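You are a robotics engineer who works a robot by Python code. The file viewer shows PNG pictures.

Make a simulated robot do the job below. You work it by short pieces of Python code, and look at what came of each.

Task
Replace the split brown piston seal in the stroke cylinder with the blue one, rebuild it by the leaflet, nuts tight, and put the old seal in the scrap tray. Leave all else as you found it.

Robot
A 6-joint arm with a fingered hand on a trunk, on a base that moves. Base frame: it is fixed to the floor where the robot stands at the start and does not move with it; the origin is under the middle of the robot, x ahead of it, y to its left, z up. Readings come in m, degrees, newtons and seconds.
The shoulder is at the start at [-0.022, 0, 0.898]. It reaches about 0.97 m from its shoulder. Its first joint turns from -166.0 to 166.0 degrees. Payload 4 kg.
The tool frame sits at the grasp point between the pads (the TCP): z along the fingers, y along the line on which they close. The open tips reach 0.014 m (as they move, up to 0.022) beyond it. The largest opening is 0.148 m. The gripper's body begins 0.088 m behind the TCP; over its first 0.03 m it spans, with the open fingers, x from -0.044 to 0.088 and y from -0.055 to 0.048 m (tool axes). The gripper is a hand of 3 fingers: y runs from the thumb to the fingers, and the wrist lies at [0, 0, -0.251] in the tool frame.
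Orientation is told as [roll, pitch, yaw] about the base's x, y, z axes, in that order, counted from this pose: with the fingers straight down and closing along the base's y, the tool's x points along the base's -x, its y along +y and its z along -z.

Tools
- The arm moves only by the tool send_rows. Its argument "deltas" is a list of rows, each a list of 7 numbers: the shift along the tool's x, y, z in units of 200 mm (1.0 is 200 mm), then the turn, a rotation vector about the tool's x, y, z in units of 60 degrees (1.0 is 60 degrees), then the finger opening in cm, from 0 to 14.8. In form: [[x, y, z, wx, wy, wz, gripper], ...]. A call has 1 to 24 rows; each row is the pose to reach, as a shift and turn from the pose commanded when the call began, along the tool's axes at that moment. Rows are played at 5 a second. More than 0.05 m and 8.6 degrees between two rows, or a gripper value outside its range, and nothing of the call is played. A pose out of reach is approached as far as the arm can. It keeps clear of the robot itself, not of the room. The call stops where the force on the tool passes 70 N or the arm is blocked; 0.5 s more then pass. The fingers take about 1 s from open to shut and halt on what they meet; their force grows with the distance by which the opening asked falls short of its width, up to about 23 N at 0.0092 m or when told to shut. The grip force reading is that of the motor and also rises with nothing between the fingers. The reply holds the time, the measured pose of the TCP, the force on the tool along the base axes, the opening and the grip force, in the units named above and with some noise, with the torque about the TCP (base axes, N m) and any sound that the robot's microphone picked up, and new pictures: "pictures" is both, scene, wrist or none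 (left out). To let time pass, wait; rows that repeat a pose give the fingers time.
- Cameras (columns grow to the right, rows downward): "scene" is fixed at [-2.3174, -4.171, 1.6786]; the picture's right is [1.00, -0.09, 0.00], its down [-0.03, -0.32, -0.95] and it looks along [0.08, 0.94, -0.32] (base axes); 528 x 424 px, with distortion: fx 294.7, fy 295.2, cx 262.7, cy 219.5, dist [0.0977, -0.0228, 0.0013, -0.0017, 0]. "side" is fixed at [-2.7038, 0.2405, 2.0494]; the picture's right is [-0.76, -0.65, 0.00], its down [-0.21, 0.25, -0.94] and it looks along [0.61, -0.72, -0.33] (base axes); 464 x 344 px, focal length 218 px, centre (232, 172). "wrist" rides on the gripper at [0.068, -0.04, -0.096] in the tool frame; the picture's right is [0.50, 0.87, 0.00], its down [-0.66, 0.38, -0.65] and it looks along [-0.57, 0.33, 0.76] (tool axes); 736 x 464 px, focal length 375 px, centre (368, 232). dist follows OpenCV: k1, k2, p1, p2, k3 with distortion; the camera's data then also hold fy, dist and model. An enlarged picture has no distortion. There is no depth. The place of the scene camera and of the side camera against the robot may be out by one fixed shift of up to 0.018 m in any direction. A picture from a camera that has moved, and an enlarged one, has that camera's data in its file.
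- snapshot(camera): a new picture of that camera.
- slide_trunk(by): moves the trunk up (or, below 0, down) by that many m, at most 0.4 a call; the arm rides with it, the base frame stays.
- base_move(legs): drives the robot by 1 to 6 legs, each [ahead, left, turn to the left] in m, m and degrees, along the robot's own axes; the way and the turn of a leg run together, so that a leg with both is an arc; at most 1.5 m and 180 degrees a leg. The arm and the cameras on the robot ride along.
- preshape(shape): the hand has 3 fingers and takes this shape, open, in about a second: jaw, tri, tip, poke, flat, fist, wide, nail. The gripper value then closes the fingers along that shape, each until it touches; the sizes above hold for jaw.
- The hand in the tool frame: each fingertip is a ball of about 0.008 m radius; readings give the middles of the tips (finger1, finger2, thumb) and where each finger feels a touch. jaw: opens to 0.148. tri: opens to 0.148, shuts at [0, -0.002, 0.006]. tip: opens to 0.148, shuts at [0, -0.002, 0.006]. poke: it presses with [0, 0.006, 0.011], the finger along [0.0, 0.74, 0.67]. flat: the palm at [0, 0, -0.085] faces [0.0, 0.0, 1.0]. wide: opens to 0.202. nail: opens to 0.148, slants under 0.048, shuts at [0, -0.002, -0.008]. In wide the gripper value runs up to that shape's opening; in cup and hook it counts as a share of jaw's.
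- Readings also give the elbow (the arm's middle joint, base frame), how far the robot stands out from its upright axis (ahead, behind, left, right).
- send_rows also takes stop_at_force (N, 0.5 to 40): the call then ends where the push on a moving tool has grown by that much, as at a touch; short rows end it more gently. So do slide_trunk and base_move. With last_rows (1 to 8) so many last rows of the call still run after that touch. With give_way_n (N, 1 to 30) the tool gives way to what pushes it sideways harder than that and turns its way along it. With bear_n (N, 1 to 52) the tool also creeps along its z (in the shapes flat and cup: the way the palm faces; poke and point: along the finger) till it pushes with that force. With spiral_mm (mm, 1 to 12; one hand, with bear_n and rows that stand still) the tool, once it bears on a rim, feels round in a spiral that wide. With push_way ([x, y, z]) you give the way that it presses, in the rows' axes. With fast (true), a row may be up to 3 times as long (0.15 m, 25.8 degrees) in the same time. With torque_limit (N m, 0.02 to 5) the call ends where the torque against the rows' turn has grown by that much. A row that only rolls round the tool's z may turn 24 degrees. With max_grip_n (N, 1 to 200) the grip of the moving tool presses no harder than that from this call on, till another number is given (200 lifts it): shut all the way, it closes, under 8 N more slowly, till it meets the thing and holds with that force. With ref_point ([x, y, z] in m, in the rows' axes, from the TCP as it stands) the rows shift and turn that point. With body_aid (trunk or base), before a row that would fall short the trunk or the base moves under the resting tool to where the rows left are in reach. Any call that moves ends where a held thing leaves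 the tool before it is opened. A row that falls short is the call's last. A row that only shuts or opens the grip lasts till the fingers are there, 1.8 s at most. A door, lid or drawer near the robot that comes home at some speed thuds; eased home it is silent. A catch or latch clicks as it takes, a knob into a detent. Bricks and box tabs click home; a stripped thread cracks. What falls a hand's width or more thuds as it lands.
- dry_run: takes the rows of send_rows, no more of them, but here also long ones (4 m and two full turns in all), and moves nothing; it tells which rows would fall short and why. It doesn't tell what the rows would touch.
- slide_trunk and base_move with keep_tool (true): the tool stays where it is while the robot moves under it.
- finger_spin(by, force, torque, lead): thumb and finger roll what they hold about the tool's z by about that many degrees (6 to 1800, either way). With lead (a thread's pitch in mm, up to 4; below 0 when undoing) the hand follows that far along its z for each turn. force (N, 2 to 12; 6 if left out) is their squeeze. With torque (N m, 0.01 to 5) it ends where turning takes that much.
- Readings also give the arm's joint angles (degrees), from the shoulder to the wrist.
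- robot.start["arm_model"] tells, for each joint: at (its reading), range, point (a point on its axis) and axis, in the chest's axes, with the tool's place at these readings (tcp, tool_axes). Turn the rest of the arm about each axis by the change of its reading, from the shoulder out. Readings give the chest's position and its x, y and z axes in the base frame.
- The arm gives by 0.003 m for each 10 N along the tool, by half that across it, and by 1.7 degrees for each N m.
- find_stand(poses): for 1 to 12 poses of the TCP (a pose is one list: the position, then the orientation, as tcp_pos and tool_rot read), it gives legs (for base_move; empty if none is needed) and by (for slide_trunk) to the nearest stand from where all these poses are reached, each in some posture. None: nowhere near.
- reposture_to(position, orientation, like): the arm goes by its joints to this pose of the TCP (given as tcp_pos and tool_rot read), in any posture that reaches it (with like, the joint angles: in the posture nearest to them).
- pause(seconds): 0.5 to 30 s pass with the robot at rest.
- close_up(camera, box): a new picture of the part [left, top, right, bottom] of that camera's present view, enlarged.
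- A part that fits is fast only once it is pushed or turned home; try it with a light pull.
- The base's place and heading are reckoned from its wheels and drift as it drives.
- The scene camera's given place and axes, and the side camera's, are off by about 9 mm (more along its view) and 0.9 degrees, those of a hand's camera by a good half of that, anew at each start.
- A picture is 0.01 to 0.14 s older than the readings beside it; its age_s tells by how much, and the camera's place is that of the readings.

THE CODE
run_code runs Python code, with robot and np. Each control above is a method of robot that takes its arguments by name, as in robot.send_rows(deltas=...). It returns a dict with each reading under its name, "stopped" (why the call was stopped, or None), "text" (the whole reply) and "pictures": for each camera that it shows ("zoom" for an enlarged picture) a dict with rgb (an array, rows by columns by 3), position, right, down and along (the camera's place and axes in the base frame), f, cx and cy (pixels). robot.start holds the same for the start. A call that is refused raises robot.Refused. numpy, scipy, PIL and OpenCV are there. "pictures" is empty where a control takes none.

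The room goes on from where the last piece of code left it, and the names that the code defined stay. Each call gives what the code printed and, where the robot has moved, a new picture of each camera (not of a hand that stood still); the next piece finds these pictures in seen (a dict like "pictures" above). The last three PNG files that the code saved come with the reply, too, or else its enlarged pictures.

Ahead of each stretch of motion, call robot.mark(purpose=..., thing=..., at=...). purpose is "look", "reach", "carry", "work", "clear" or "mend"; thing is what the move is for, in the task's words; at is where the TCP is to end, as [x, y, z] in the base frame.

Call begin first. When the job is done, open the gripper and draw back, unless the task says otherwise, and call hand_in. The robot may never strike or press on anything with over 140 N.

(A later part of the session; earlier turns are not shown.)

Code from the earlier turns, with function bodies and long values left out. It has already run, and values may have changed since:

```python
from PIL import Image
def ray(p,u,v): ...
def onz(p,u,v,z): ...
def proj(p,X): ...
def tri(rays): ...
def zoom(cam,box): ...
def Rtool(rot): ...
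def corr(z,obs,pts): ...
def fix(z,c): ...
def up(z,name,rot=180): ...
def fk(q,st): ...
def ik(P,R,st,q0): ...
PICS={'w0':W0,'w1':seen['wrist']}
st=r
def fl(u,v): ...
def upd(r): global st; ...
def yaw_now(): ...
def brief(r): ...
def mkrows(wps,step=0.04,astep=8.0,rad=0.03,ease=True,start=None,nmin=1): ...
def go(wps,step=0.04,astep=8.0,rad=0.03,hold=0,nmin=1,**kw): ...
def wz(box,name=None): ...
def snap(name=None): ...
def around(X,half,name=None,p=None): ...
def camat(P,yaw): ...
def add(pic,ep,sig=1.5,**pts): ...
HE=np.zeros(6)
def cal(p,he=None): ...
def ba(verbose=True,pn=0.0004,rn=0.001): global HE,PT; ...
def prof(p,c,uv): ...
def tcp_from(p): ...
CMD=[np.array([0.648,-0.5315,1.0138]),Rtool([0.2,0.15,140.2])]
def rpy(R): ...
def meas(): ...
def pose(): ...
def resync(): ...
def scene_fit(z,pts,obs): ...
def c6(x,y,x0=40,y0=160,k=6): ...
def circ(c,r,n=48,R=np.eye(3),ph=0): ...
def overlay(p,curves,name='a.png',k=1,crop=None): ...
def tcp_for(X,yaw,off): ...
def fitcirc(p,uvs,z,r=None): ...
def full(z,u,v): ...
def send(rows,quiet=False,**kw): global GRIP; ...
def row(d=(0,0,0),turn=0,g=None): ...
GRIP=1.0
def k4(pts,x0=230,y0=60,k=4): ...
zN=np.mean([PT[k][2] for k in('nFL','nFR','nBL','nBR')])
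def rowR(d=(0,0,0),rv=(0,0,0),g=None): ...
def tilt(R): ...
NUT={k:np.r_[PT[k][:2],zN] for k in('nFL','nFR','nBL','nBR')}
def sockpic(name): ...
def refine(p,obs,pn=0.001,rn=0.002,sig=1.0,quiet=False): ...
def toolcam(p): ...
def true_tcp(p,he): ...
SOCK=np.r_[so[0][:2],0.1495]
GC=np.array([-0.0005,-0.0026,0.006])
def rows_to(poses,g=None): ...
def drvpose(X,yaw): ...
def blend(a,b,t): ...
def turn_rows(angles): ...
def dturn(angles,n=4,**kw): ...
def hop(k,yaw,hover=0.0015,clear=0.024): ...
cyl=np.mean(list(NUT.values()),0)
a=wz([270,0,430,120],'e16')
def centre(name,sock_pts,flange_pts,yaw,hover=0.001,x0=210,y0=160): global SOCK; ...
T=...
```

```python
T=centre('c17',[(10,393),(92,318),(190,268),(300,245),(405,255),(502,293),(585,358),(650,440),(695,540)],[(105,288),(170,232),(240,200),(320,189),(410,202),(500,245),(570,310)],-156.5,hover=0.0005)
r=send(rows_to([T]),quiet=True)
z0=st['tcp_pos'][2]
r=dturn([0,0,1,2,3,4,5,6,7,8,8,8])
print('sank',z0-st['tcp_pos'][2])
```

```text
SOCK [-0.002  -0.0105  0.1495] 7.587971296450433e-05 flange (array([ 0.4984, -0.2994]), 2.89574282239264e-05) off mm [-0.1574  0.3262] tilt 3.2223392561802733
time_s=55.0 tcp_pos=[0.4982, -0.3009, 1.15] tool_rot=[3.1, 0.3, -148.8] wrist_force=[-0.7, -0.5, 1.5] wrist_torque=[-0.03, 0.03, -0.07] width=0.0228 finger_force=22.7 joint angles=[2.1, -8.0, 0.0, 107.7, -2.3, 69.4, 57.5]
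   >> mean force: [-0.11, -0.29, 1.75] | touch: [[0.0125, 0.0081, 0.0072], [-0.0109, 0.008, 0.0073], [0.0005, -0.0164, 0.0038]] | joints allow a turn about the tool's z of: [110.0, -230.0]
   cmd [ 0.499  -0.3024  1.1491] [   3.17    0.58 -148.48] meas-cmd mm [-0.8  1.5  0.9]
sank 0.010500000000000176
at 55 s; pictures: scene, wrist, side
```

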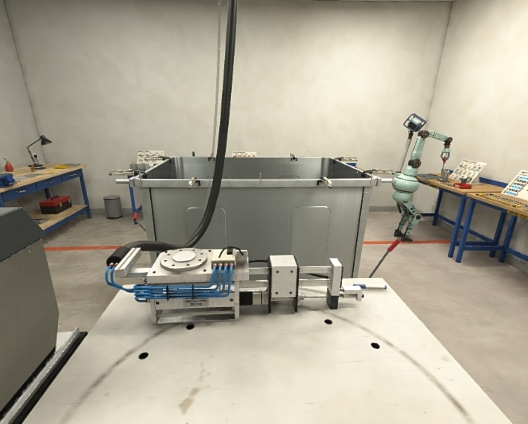

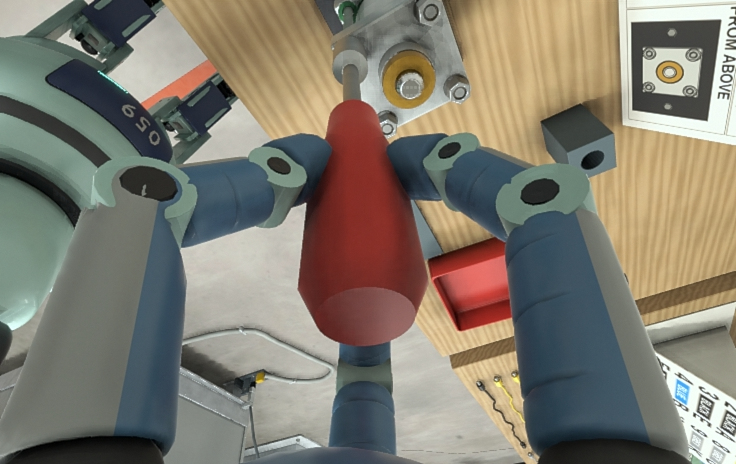

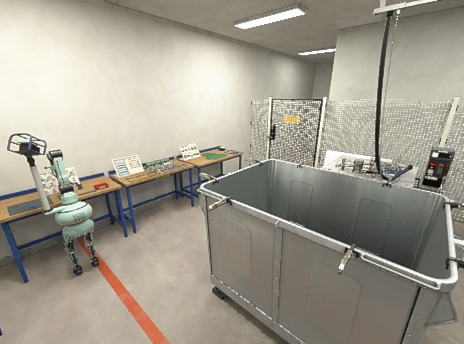

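```python
r=dturn([3,7,12]+list(np.linspace(19.5,84,9))+[83],n=2)
r=hop('nFR',-156.5,hover=0.003)
def sockpic(name):
    a=wz([288,0,412,78],name); Image.fromarray(a['rgb'][150:390,230:490]).resize((1040,960),Image.BICUBIC).save('a.png')
sockpic('c18')
```

```text
time_s=57.9 tcp_pos=[0.5003, -0.2994, 1.1484] tool_rot=[2.9, 0.8, -65.4] wrist_force=[0.3, -0.1, -0.8] wrist_torque=[-0.01, -0.01, 0.02] width=0.0225 finger_force=22.8 joint angles=[5.0, -7.9, 0.0, 107.9, 3.1, 69.1, -30.5]
   >> touch: [[0.0114, 0.0077, 0.0065], [-0.0105, 0.0073, 0.0084], [0.0003, -0.016, 0.0046]] | joints allow a turn about the tool's z of: [200.0, -140.0]
   cmd [ 0.4994 -0.2993  1.1482] [  3.17   0.58 -65.48] meas-cmd mm [ 0.9 -0.1  0.2]
time_s=61.6 tcp_pos=[0.4973, -0.3543, 1.1611] tool_rot=[2.9, 0.6, -156.6] wrist_force=[0.4, -0.2, -1.8] wrist_torque=[0.02, 0.02, -0.02] width=0.0227 finger_force=23.0 joint angles=[11.0, -7.5, 0.0, 105.4, -0.4, 71.4, 56.1]
   >> touch: [[0.0118, 0.0084, 0.0072], [-0.0106, 0.0081, 0.0083], [0.0002, -0.0162, 0.0051]] | joints allow a turn about the tool's z of: [110.0, -220.0]
   cmd [ 0.4973 -0.3538  1.1608] [   3.17    0.58 -156.48] meas-cmd mm [-0.  -0.5  0.3]
at 62 s; pictures: scene, wrist, side, a.png
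```

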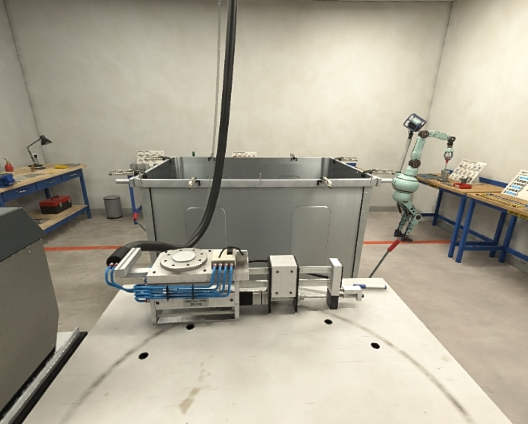

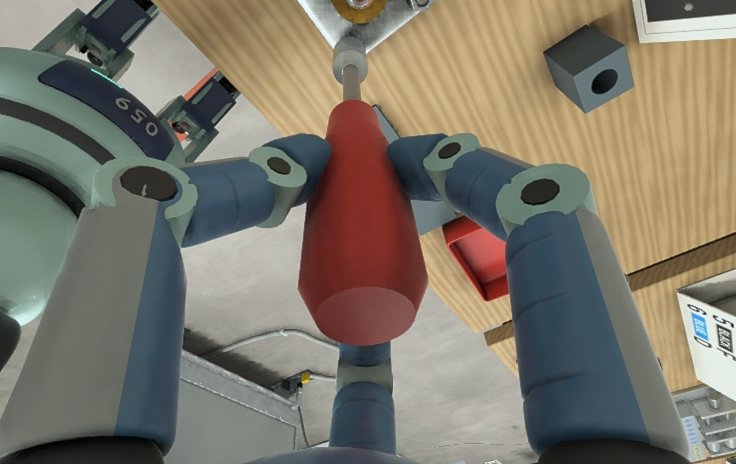

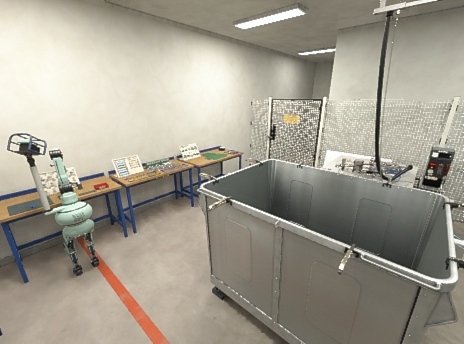

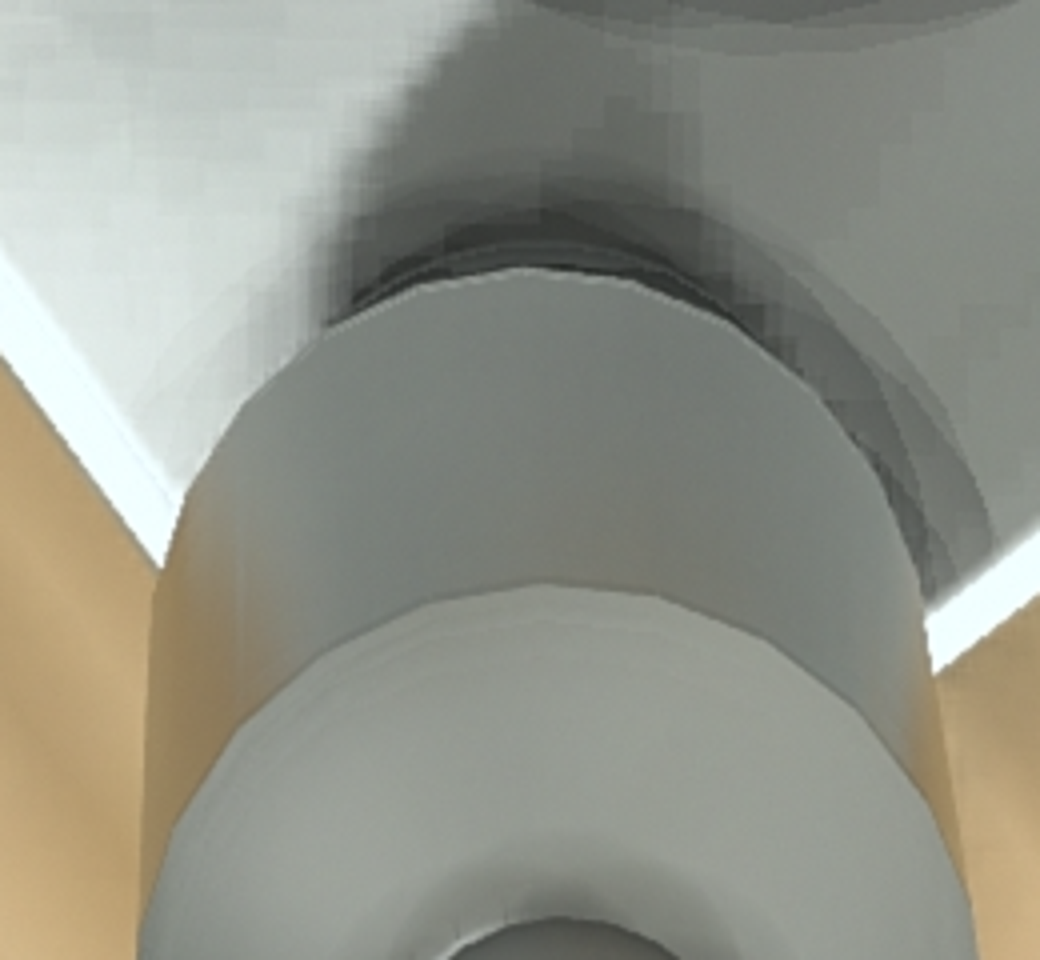

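```python
T=centre('c18',[(185,492),(243,405),(322,335),(420,287),(525,268),(630,280),(728,320),(810,385),(875,468)],[(350,313),(410,270),(470,250),(535,241),(600,249),(660,270),(715,303)],-156.5,hover=0.0005,x0=230,y0=150)
r=send(rows_to([T]),quiet=True)
z0=st['tcp_pos'][2]
r=dturn([0,0,1,2,3,4,5,6,7,8,8,8])
print('sank',z0-st['tcp_pos'][2])
if z0-st['tcp_pos'][2]>0.006:
    r=dturn([3,7,12]+list(np.linspace(19.5,84,9))+[83],n=2)
```

```text
SOCK [-0.0014 -0.0103  0.1495] 5.99027096695251e-05 flange (array([ 0.4981, -0.3525]), 6.125008750712709e-05) off mm [0.7956 1.1649] tilt 3.1117766893334924
time_s=64.8 tcp_pos=[0.4958, -0.3541, 1.1502] tool_rot=[3.1, 0.3, -148.5] wrist_force=[-1.2, -0.1, 3.3] wrist_torque=[0.01, -0.01, -0.06] width=0.0227 finger_force=22.9 joint angles=[11.1, -7.3, 0.0, 107.0, -0.4, 69.4, 47.9]
   >> mean force: [0.41, -0.04, 2.21] | touch: [[0.0109, 0.0077, 0.0075], [-0.0114, 0.0083, 0.0084], [0.0001, -0.0159, 0.0042]] | joints allow a turn about the tool's z of: [120.0, -220.0]
   cmd [ 0.4974 -0.3548  1.1488] [   3.09    0.36 -148.49] meas-cmd mm [-1.6  0.7  1.4]
sank 0.008000000000000007
time_s=67.6 tcp_pos=[0.4977, -0.3508, 1.1508] tool_rot=[3.2, 0.4, -65.1] wrist_force=[1.4, -0.6, 1.1] wrist_torque=[-0.01, -0.06, -0.03] width=0.0227 finger_force=22.8 joint angles=[13.7, -7.3, 0.0, 107.0, 4.6, 69.5, -39.7]
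   >> touch: [[0.012, 0.0075, 0.0077], [-0.011, 0.0092, 0.0083], [0.0, -0.0163, 0.0048]] | joints allow a turn about the tool's z of: [210.0, -130.0]
   cmd [ 0.4977 -0.3517  1.15  ] [  3.09   0.36 -65.49] meas-cmd mm [-0.   0.9  0.8]
at 68 s; pictures: scene, wrist, side
```

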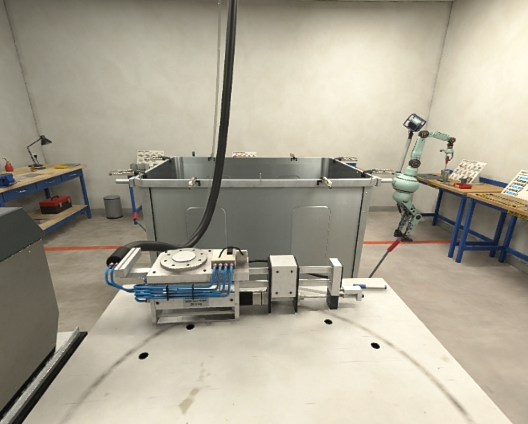

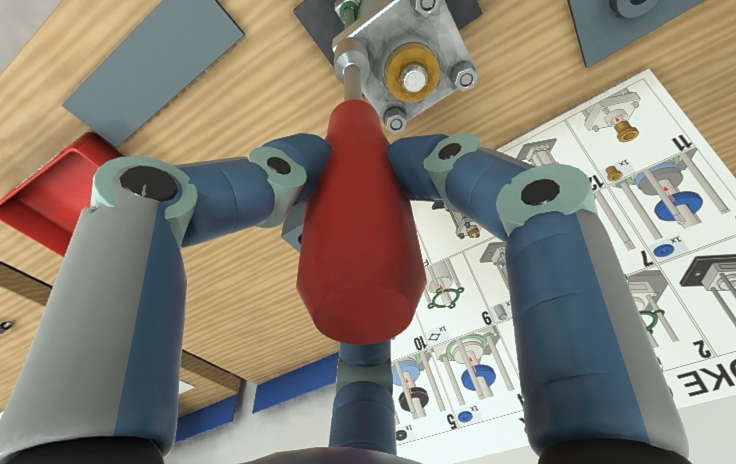

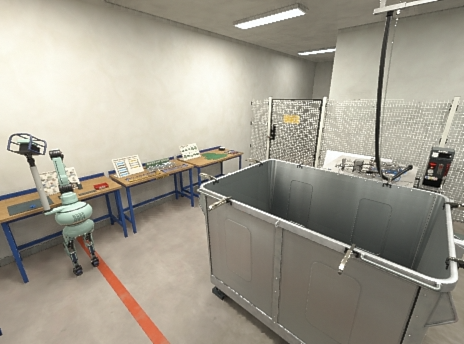

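```python
def dpath(wps,step=0.035,astep=7.5,rad=0.02,hold=1):
    """socket waypoints (X,yaw), driver kept upright"""
    P,R=pose(); S=P+R@SOCK; y0=rpy(R)[2]
    keep=(CMD[0].copy(),CMD[1].copy())
    rows=mkrows(wps,step,astep,rad,start=(S,Rtool([0,0,y0])))
    R0=Rtool([0,0,y0]); ps=[]
    for l in rows:
        l=np.array(l); X=S+R0@l[:3]*0.2; ps.append(drvpose(X,y0-l[5]*60))
    return rows_to(ps+[ps[-1]]*hold)
HOLE=np.array([0.6483,-0.5295,0.9258])
S=CMD[0]+CMD[1]@SOCK
robot.mark(purpose='carry',thing='nut driver',at=[0.648,-0.5295,1.014])
r=send(dpath([(S+[0,0,0.035],None),([0.56,-0.44,1.03],-80),(HOLE+[0,0,0.04],-93.5),(HOLE+[0,0,0.006],-93.5)],step=0.03))
a=wz([288,0,412,100],'c19'); b=wz([200,0,520,200],'e19')
```

```text
time_s=70.6 tcp_pos=[0.6519, -0.5291, 1.0807] tool_rot=[2.9, 0.5, -93.4] wrist_force=[-0.1, 0.2, -1.6] wrist_torque=[0.0, -0.02, -0.02] width=0.0227 finger_force=22.9 joint angles=[27.3, 26.5, 0.0, 71.0, 5.9, 72.2, -25.1]
   >> touch: [[0.011, 0.0086, 0.0066], [-0.0114, 0.0084, 0.0086], [-0.0001, -0.0158, 0.005]] | joints allow a turn about the tool's z of: [190.0, -140.0]
   cmd [ 0.6506 -0.5292  1.0816] [  3.09   0.36 -93.49] meas-cmd mm [ 1.3  0.1 -0.9]
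at 71 s; pictures: scene, wrist, side, 148_zoom.png, 149_zoom.png
```

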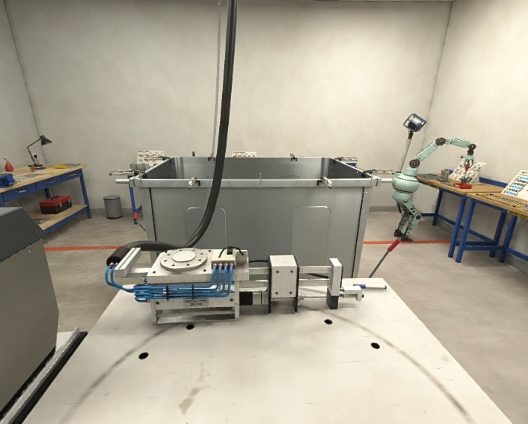

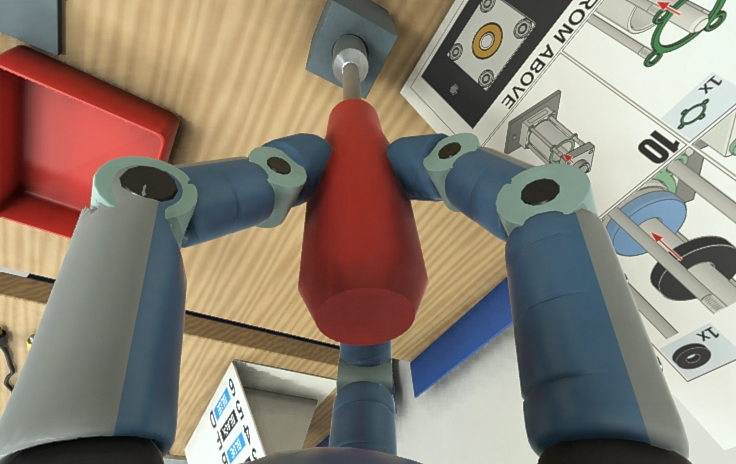

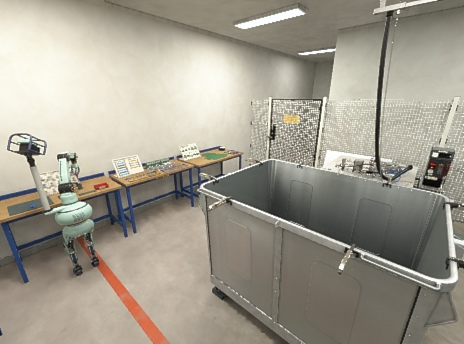

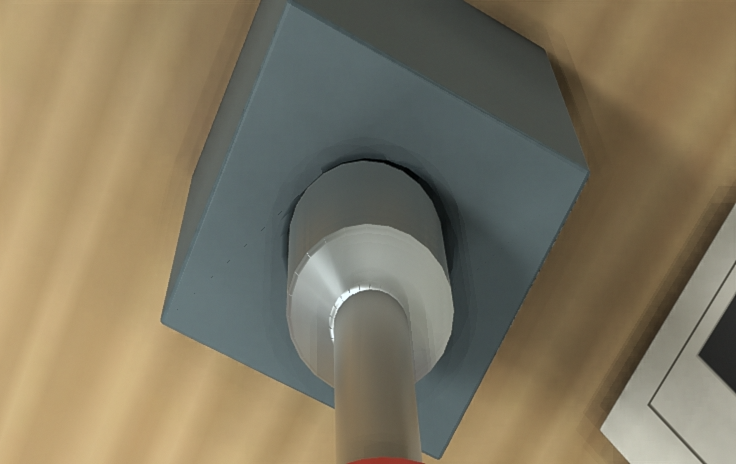

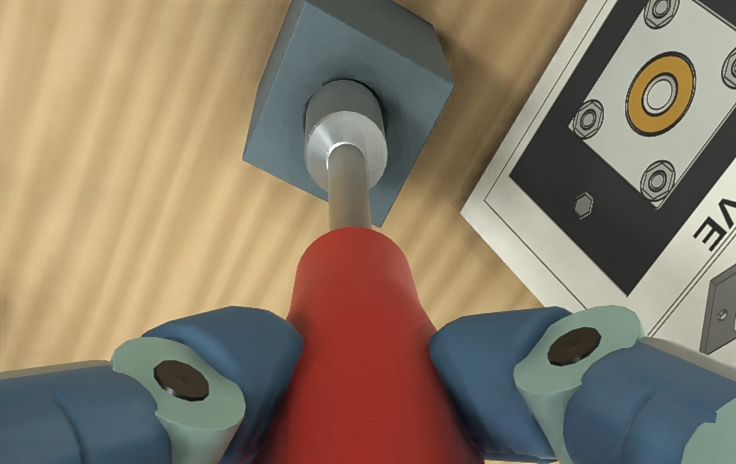

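```python
p=PICS['c19']
add(p,1,1.5,stFL=(290,4),stBL=(588,171),stFR=(161,321),stBR=(439,459))
q=cal(p); X=np.array([onz(q,*uv,0.9256) for uv in[(290,4),(588,171),(161,321),(439,459)]]); hc=X.mean(0); print(hc)
so=fitcirc(toolcam(p),[(291,225),(305,193),(322,174),(345,163),(368,160),(395,167),(420,187),(438,215)],0.1495,0.0103); SOCK=np.r_[so[0][:2],0.1495]
Pt,Rt=true_tcp(p,HE); off=(Pt+Rt@SOCK-hc); print(SOCK,so[1],off)
S=CMD[0]+CMD[1]@SOCK; H=S-off
r=send(dpath([(H+[0,0,0.003],None),(H-[0,0,0.07],None)],step=0.006,rad=0.001,hold=0),stop_at_force=3)
```

```text
[ 0.6485 -0.5285  0.9256]
[-0.0005 -0.0108  0.1495] 0.00014917321552820363 [-0.0012  0.0014  0.0049]
time_s=74.3 tcp_pos=[0.6507, -0.5306, 1.0135] tool_rot=[2.9, 0.0, -93.3] wrist_force=[0.5, -0.3, -0.1] wrist_torque=[-0.01, -0.04, -0.03] width=0.0228 finger_force=22.7 joint angles=[26.7, 29.4, 0.0, 77.6, 5.7, 62.5, -25.3]
   >> touch: [[0.0105, 0.0074, 0.0086], [-0.0109, 0.0078, 0.008], [-0.0002, -0.0157, 0.0044]] | joints allow a turn about the tool's z of: [190.0, -140.0] | stopped in row 14: the force on the tool changed by as much as was asked; the commanded pose now lies on the row's line, as far along as the tool got
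   STOPPED stopped in row 14: the force on the tool changed by as much as was asked; the commanded pose now lies on the row's line, as far along as the tool got
   cmd [ 0.6514 -0.5296  1.0135] [  3.25   0.   -93.49] meas-cmd mm [-0.7 -1.  -0. ]
at 74 s; pictures: scene, wrist, side
```

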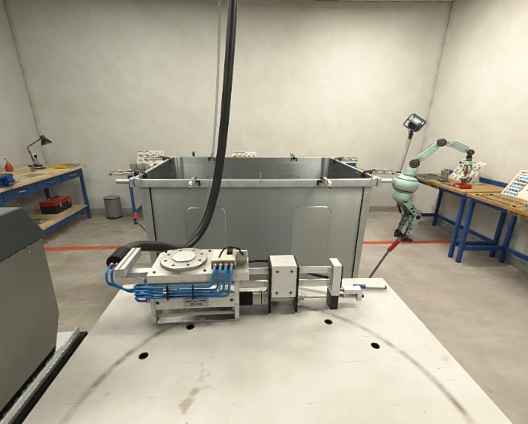

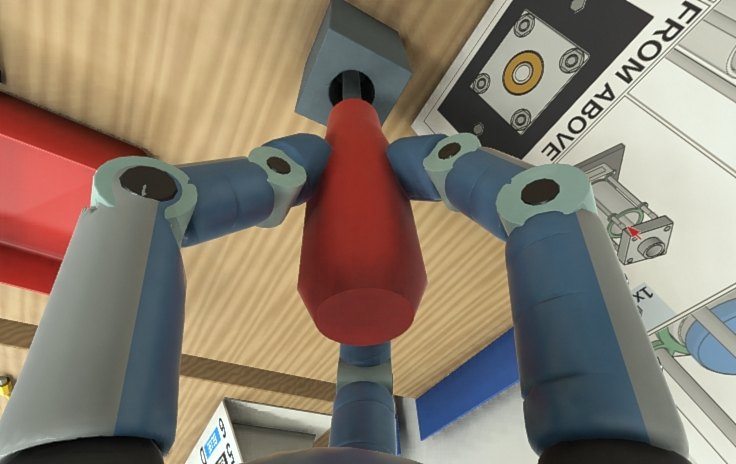

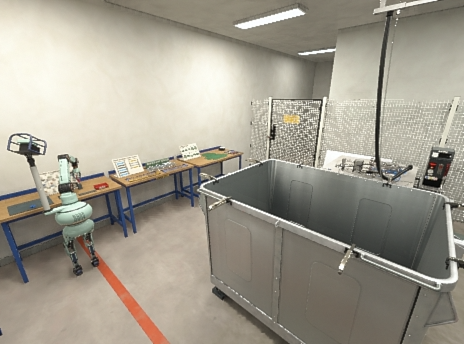

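```python
robot.mark(purpose='clear',thing='nut driver',at=[0.65,-0.53,1.085])
r=upd(robot.preshape(shape='tip')); brief(r); print(r['fingertips']); GRIP=14.8
def tip_tcp(X,yaw): return np.array(X)-Rtool([0,0,yaw])@np.array([0,-0.002,0])
Y=283.5; T=tip_tcp(NUT['nBR']+[0,0,0.04],Y)
robot.mark(purpose='reach',thing='back right nut',at=list(tip_tcp(NUT['nBR'],Y)))
r=go([([0.651,-0.5296,1.095],-93.5,12),([0.57,-0.39,1.095],Y,4),(T,Y,3.0)],step=0.035,rad=0.025,hold=2)
print(r['fingertips'])
p=snap('w20'); a=around(NUT['nBR'],90,'c20',cal(p))
```

```text
time_s=75.2 tcp_pos=[0.6504, -0.5305, 1.0132] tool_rot=[2.9, 0.0, -93.3] wrist_force=[0.2, 0.9, -0.1] wrist_torque=[0.03, 0.0, -0.02] width=0.1372 finger_force=0.0 joint angles=[26.7, 29.3, 0.0, 77.7, 5.7, 62.6, -25.3]
[[0.0664, 0.0394, 0.0083], [-0.065, 0.0377, 0.0074], [0.0002, -0.0794, 0.0074]]
time_s=78.0 tcp_pos=[0.5495, -0.3532, 1.0474] tool_rot=[-0.1, 0.3, -76.8] wrist_force=[-0.4, 0.1, 0.1] wrist_torque=[-0.03, -0.02, 0.01] width=0.0299 finger_force=0.1 joint angles=[10.4, 6.7, 0.0, 106.8, 2.1, 58.0, -24.5]
   >> mean force: [0.0, 0.48, 0.0] | joints allow a turn about the tool's z of: [190.0, -140.0]
   cmd [ 0.5498 -0.3526  1.0479] [  0.    0.  -76.5] meas-cmd mm [-0.3 -0.6 -0.5]
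[[0.0145, 0.0089, 0.0039], [-0.0143, 0.0082, 0.0043], [0.0001, -0.0208, 0.004]]
at 78 s; pictures: scene, wrist, side, 156_zoom.png
```

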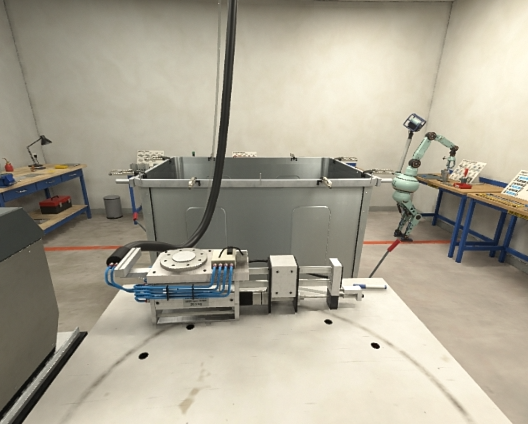

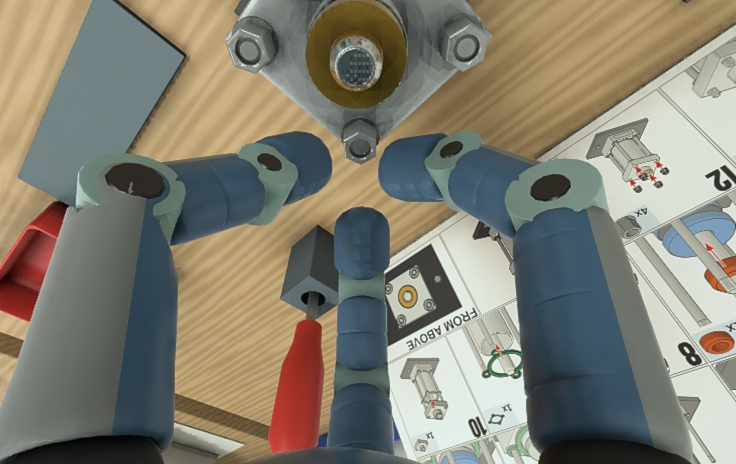

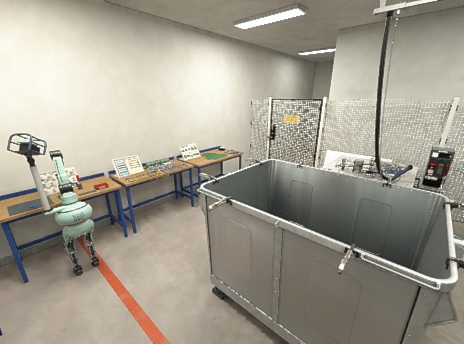

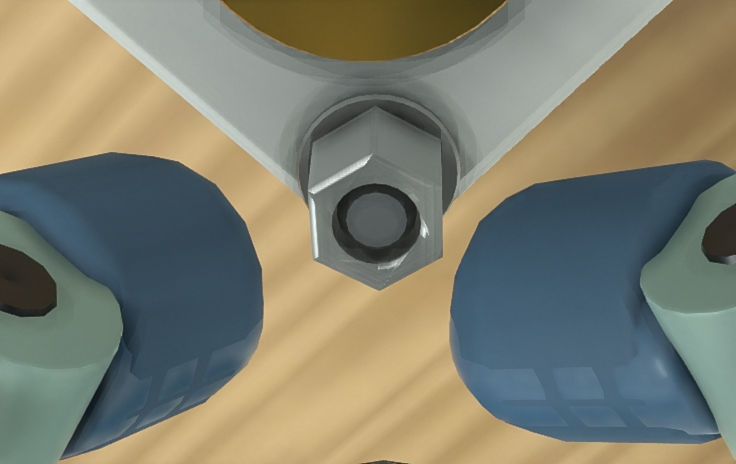

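```python
a=wz([215,0,505,183],'e20')
```

```text
at 78 s; pictures: 158_zoom.png
```

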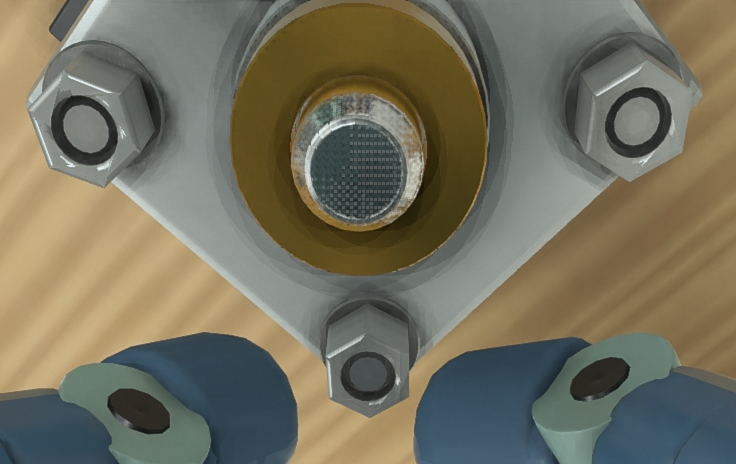

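```python
add(PICS['e20'],1,1.5,nFR=(84,130),nBL=(638.5,122),nBR=(368,376.5),rodtop=(356,171))
add(PICS['e13'],1,1.5,nFL=(155,347),nBR=(565,405),plBR=(694,240),plFL=(50,21))
ba(verbose=False,pn=0.0008,rn=0.002)
for k in('nFL','nFR','nBL','nBR','rodtop','boltR','plBR','plFR','blue','ring','stripBL','stripFL','stripFR','hole'): print(k,PT[k])
he=refine(PICS['e20'],[('nFR',(84,130)),('nBL',(638.5,122)),('nBR',(368,376.5)),('rodtop',(356,171))])
Pt,Rt=true_tcp(PICS['e20'],he); print(Pt,rpy(Rt),CMD[0], 'nut in tool',Rt.T@(PT['nBR']-Pt))
tc=toolcam(PICS['w20'])
print([proj(tc,t) for t in r['fingertips']])
```

```text
HE [ 0.0027  0.0046  0.004  -0.0055 -0.004   0.002 ] sd [0.0005 0.0026 0.003  0.0016 0.0019 0.002 ] shift [ 0.0004 -0.0005 -0.0031] rms 0.45738295376069815
view corr [0.0008 0.0005 0.0005 0.0011 0.0012 0.0007]
nFL [ 0.4969 -0.2997  1.0078]
nFR [ 0.496  -0.3517  1.0081]
nBL [ 0.5492 -0.301   1.0083]
nBR [ 0.5479 -0.3529  1.0086]
rodtop [ 0.5224 -0.3263  1.0274]
boltR [ 0.5218 -0.3812  0.8702]
plBR [ 0.5706 -0.3965  0.8659]
plFR [ 0.4715 -0.3946  0.8646]
blue [ 0.4584 -0.0047  0.8714]
ring [ 0.6358 -0.1399  0.877 ]
stripBL [ 0.4585 -0.4449  0.8593]
stripFL [ 0.4004 -0.4439  0.8601]
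stripFR [ 0.3969 -0.6423  0.8614]
hole [ 0.6482 -0.5286  0.9264]
refine [ 0.      0.0005  0.0002 -0.0003 -0.0002  0.0005] [ 0.1 -0.4 -0.   0.1 -0.1  0.2 -0.   0.2]
[ 0.5491 -0.3515  1.0472] [ -0.0066   0.2395 -76.7645] [ 0.5498 -0.3526  1.0479] nut in tool [-0.0012 -0.0014  0.0387]
[array([410.9293, 178.2911]), array([364.1761, 236.0672]), array([305.3844, 172.0424])]
at 78 s; pictures: none, as the robot has not moved
```

```python
GCT=np.array([0,-0.002,0])
d=Rt@np.array([-0.0011,0.0004,0]); d[2]=0
P=CMD[0]+d
r=go([([P[0],P[1],1.020],None,2.4)],step=0.012,quiet=True)
rows=mkrows([([P[0],P[1],1.004],None)],step=0.002,ease=False)
r=send(rows,stop_at_force=2)
print(r['fingertips']); b=zoom('scene',[440,163,456,176]); p=snap(); print(tcp_from(p))
```

```text
time_s=80.7 tcp_pos=[0.5499, -0.3543, 1.0173] tool_rot=[-0.2, 0.3, -76.8] wrist_force=[0.4, -0.2, 3.5] wrist_torque=[-0.05, 0.08, 0.01] width=0.0232 finger_force=0.1 joint angles=[10.4, 9.1, 0.0, 109.1, 2.2, 53.4, -24.7]
   >> joints allow a turn about the tool's z of: [190.0, -140.0] | stopped in row 6: the force on the tool changed by as much as was asked; the commanded pose now lies on the row's line, as far along as the tool got
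   STOPPED stopped in row 6: the force on the tool changed by as much as was asked; the commanded pose now lies on the row's line, as far along as the tool got
   cmd [ 0.5505 -0.3535  1.0173] [  0.    0.  -76.5] meas-cmd mm [-0.6 -0.8 -0. ]
[[0.0162, 0.0105, 0.0066], [-0.0177, 0.0099, 0.006], [-0.0006, -0.0198, 0.0061]]
(array([ 0.5505, -0.3523,  1.0175]), array([ -0.2174,   0.1784, -76.6851]))
at 81 s; pictures: scene, wrist, side, 161_zoom.png
```

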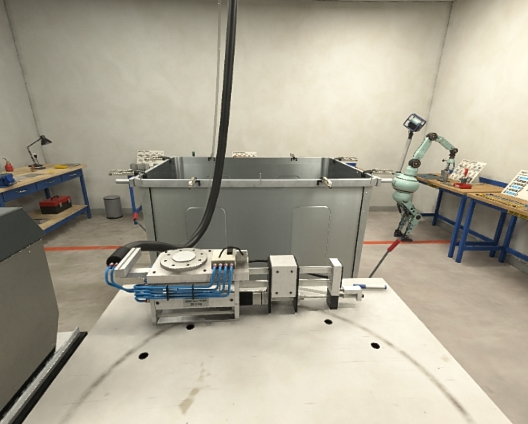

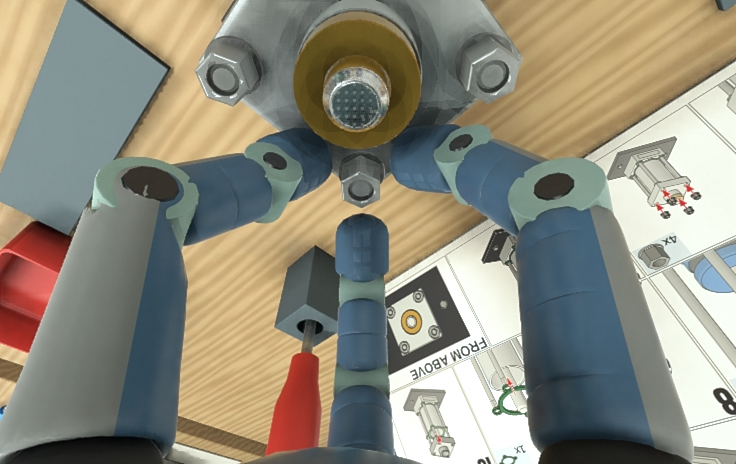

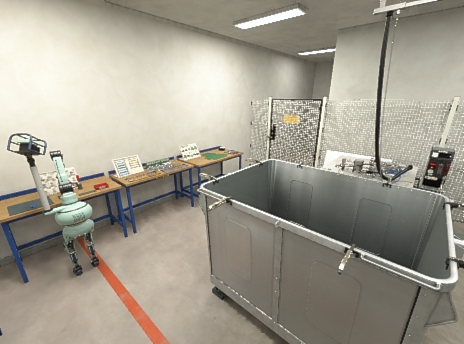

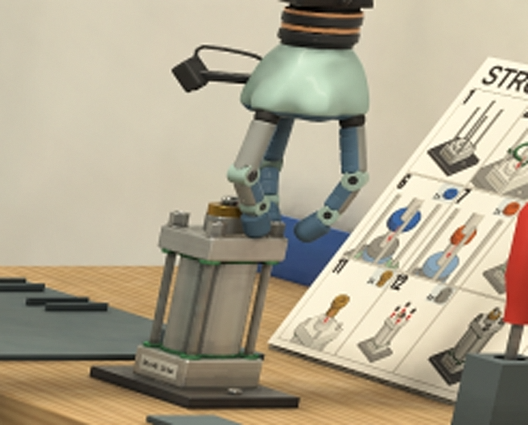

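```python
Image.fromarray(b['rgb'][130:280,170:380]).resize((1260,900),Image.BICUBIC).save('a.png')
a=wz([280,110,440,260],'c21'); Image.fromarray(a['rgb']).save('b.png')
for i in range(3):
    r=robot.dry_run(deltas=[[0,0,-0.005,0,0,0,[2.4,1.3,0][i]]]); print(r['text'].split('\n')[:3])
```

```text
['every row is in reach', 'fingertips at the last pose, as now bent (base frame): [[0.556, -0.335, 1.011], [0.564, -0.369, 1.011], [0.53, -0.358, 1.011]]']
['every row is in reach', 'fingertips at the last pose, as now bent (base frame): [[0.556, -0.335, 1.011], [0.564, -0.369, 1.011], [0.53, -0.358, 1.011]]']
['every row is in reach', 'fingertips at the last pose, as now bent (base frame): [[0.556, -0.335, 1.011], [0.564, -0.369, 1.011], [0.53, -0.358, 1.011]]']
at 84 s; pictures: scene, wrist, side, a.png, b.png
```

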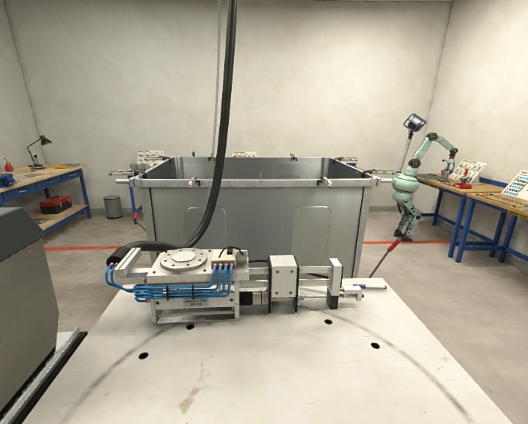

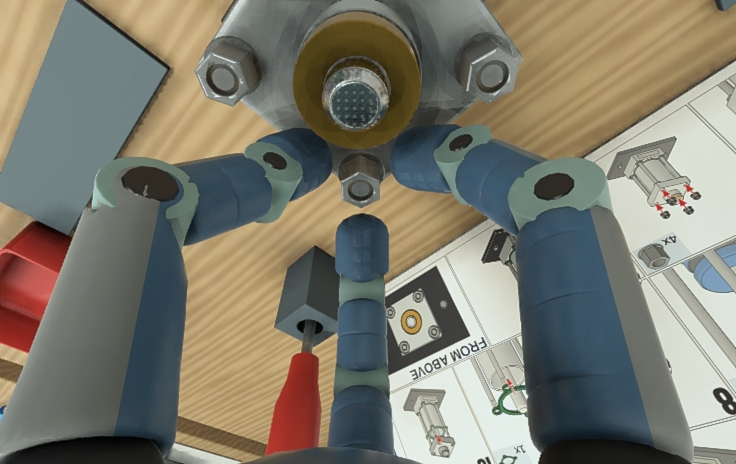

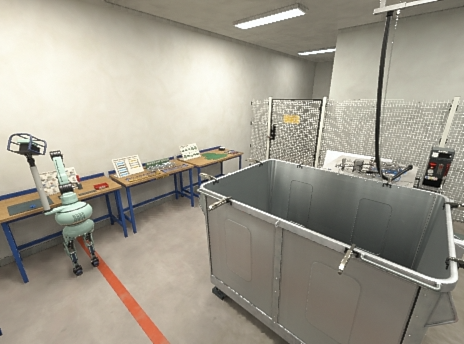

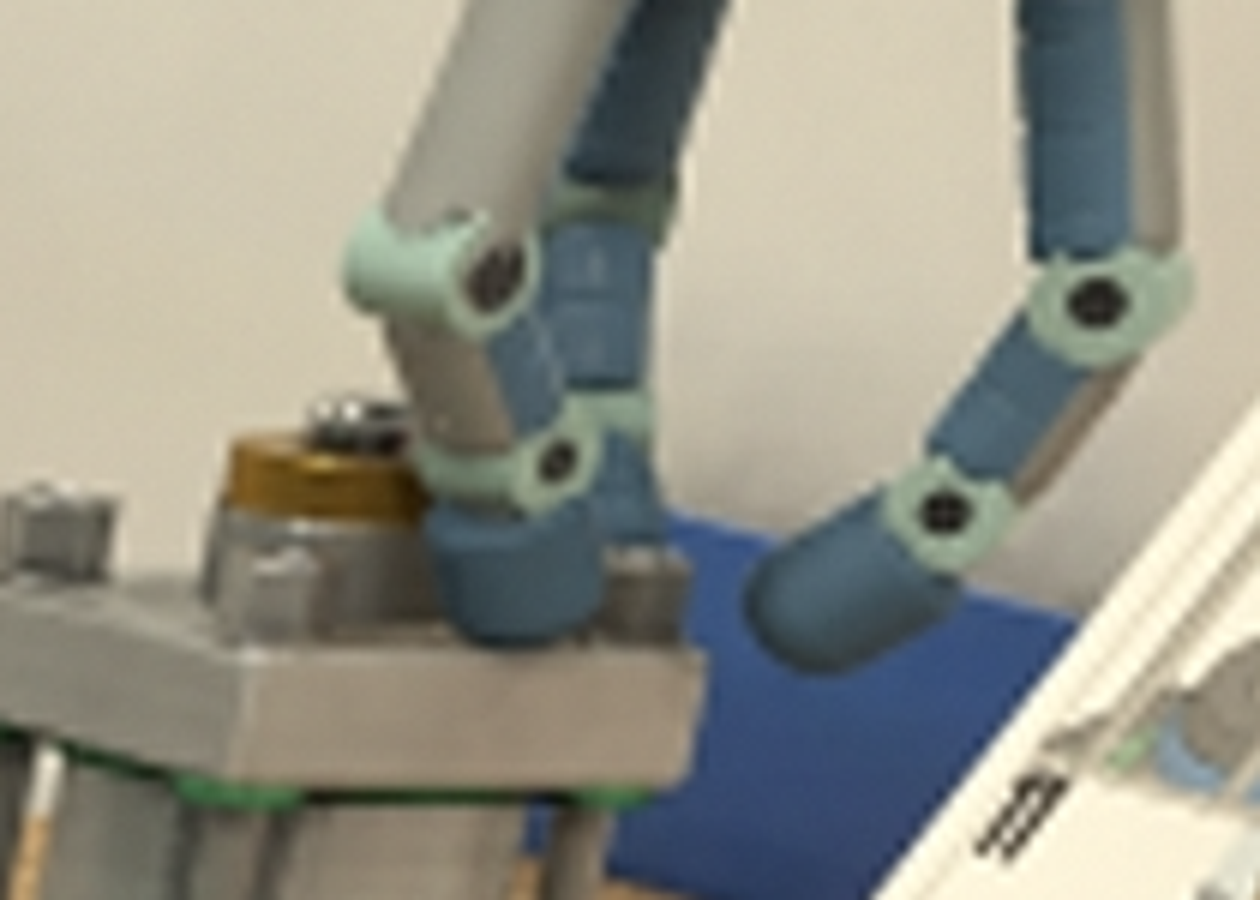

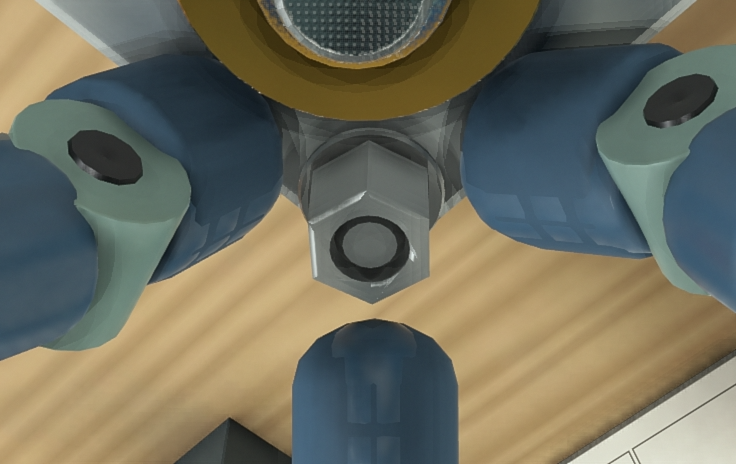

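```python
robot.mark(purpose='work',thing='back right nut',at=[0.5505,-0.3535,1.022])
r=send([row([0,0,0.0014])]*2)
r=upd(robot.finger_spin(by=-360,lead=-1.25)); print(r['text'])
p=snap(); print(tcp_from(p)); a=wz([280,110,440,260],'c22'); b=zoom('scene',[440,163,456,176])
```

```text
time_s=84.8 tcp_pos=[0.5499, -0.3522, 1.0173] tool_rot=[-0.2, 0.3, -76.8] wrist_force=[-0.2, 0.4, -0.2] wrist_torque=[-0.02, -0.02, 0.0] width=0.0229 finger_force=0.2 joint angles=[10.4, 9.0, 0.0, 109.1, 2.2, 53.5, -24.6]
   >> joints allow a turn about the tool's z of: [190.0, -140.0]
   cmd [ 0.5505 -0.3535  1.0187] [  0.    0.  -76.5] meas-cmd mm [-0.6  1.3 -1.4]
time_s: 106.5
tcp_pos: [0.5572, -0.3476, 1.0256]
tool_rot: [0.4, 0.1, 43.4]
wrist_force: [-0.8, 0.3, 0.0]
wrist_torque: [0.01, -0.04, 0.01]
width: 0.0
finger_force: 9.2
shape: tip
fingertips: [[-0.001, 0.0066, 0.0039], [-0.0056, -0.0004, 0.0054], [-0.0003, -0.0065, 0.0076]]
joint angles: [9.3, 9.4, 0.0, 107.1, 1.8, 55.3, -143.5]
elbow: [0.2592, -0.2975, 1.4432]
trunk travel left (down, up): [-0.251, 0.066]
robot x, y, heading: [0.1382, -0.2801, 0.3]
stands out: [0.472, 0.292, 0.365, 0.26]
chest position: [0.0769, -0.2799, 1.1038]
chest axes: [[0.9882, 0.0029, -0.1533], [-0.0029, 1.0, 0.0], [0.1533, 0.0004, 0.9882]]
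fingers rolled: -180.0
strokes: 3
stopped: the grip shut on nothing
(array([ 0.557 , -0.3465,  1.0248]), array([ 0.4421,  0.2213, 43.5036]))
at 106 s; pictures: scene, wrist, side, 172_zoom.png, 173_zoom.png
```

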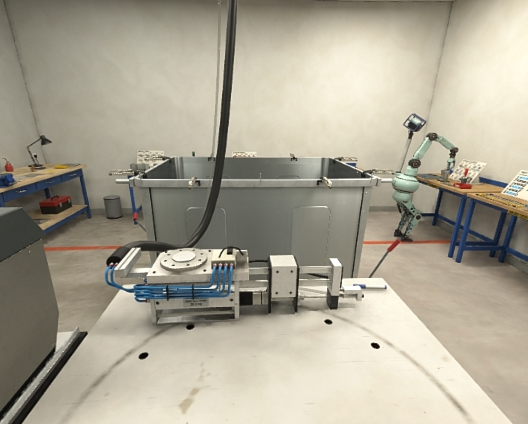

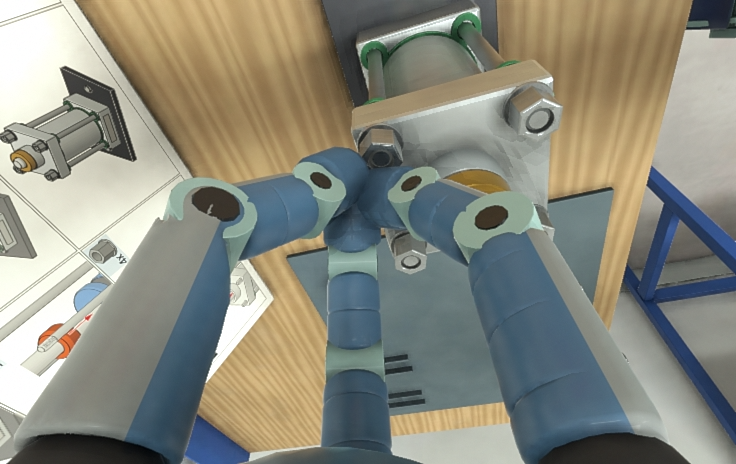

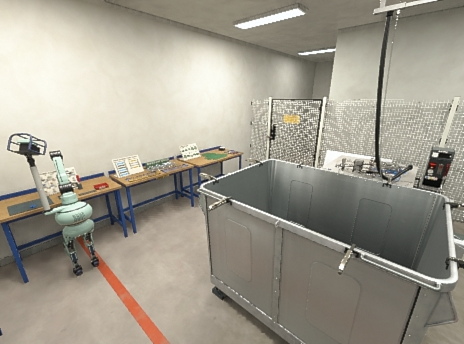

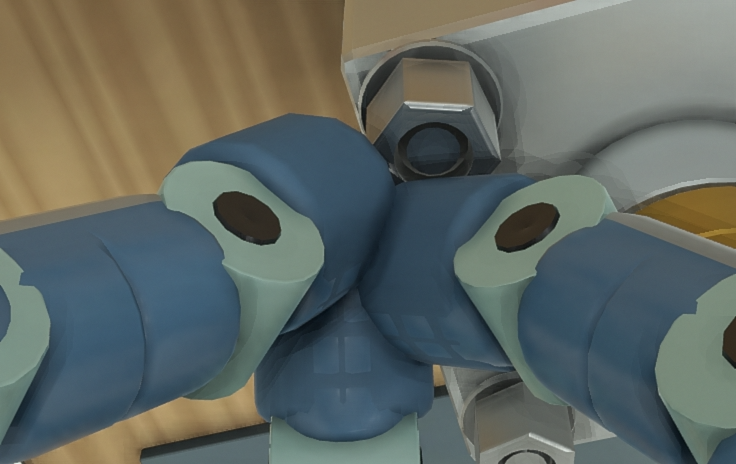

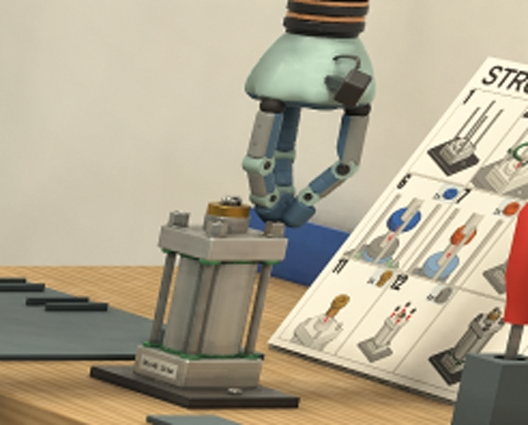

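```python
CMD[0]=np.array([0.5571,-0.3471,1.0252]); CMD[1]=Rtool([0.3,0.1,43.5]); GRIP=0.0
robot.mark(purpose='mend',thing='back right nut',at=[0.56,-0.36,1.075])
r=go([([0.5571,-0.3471,1.05],43.5,1.0),([0.562,-0.362,1.075],30,6)],step=0.02,hold=2)
p=snap('w23'); a=around(NUT['nBR'],62,'c23',cal(p)); b=zoom('scene',[440,165,453,176]); PICS['s23']=b
a=around(cyl,110,'e23',cal(p))
```

```text
time_s=107.9 tcp_pos=[0.5622, -0.3614, 1.0748] tool_rot=[0.0, 0.3, 30.0] wrist_force=[-0.2, 0.8, 0.2] wrist_torque=[0.02, 0.02, -0.03] width=0.0596 finger_force=0.0 joint angles=[11.3, 7.0, 0.0, 101.5, 1.8, 63.0, -131.8]
   >> mean force: [-0.36, -0.15, 0.59] | joints allow a turn about the tool's z of: [300.0, -40.0]
   cmd [ 0.562 -0.362  1.075] [ 0.  0. 30.] meas-cmd mm [ 0.2  0.6 -0.2]
at 108 s; pictures: scene, wrist, side, 177_zoom.png, 178_zoom.png, 179_zoom.png
```

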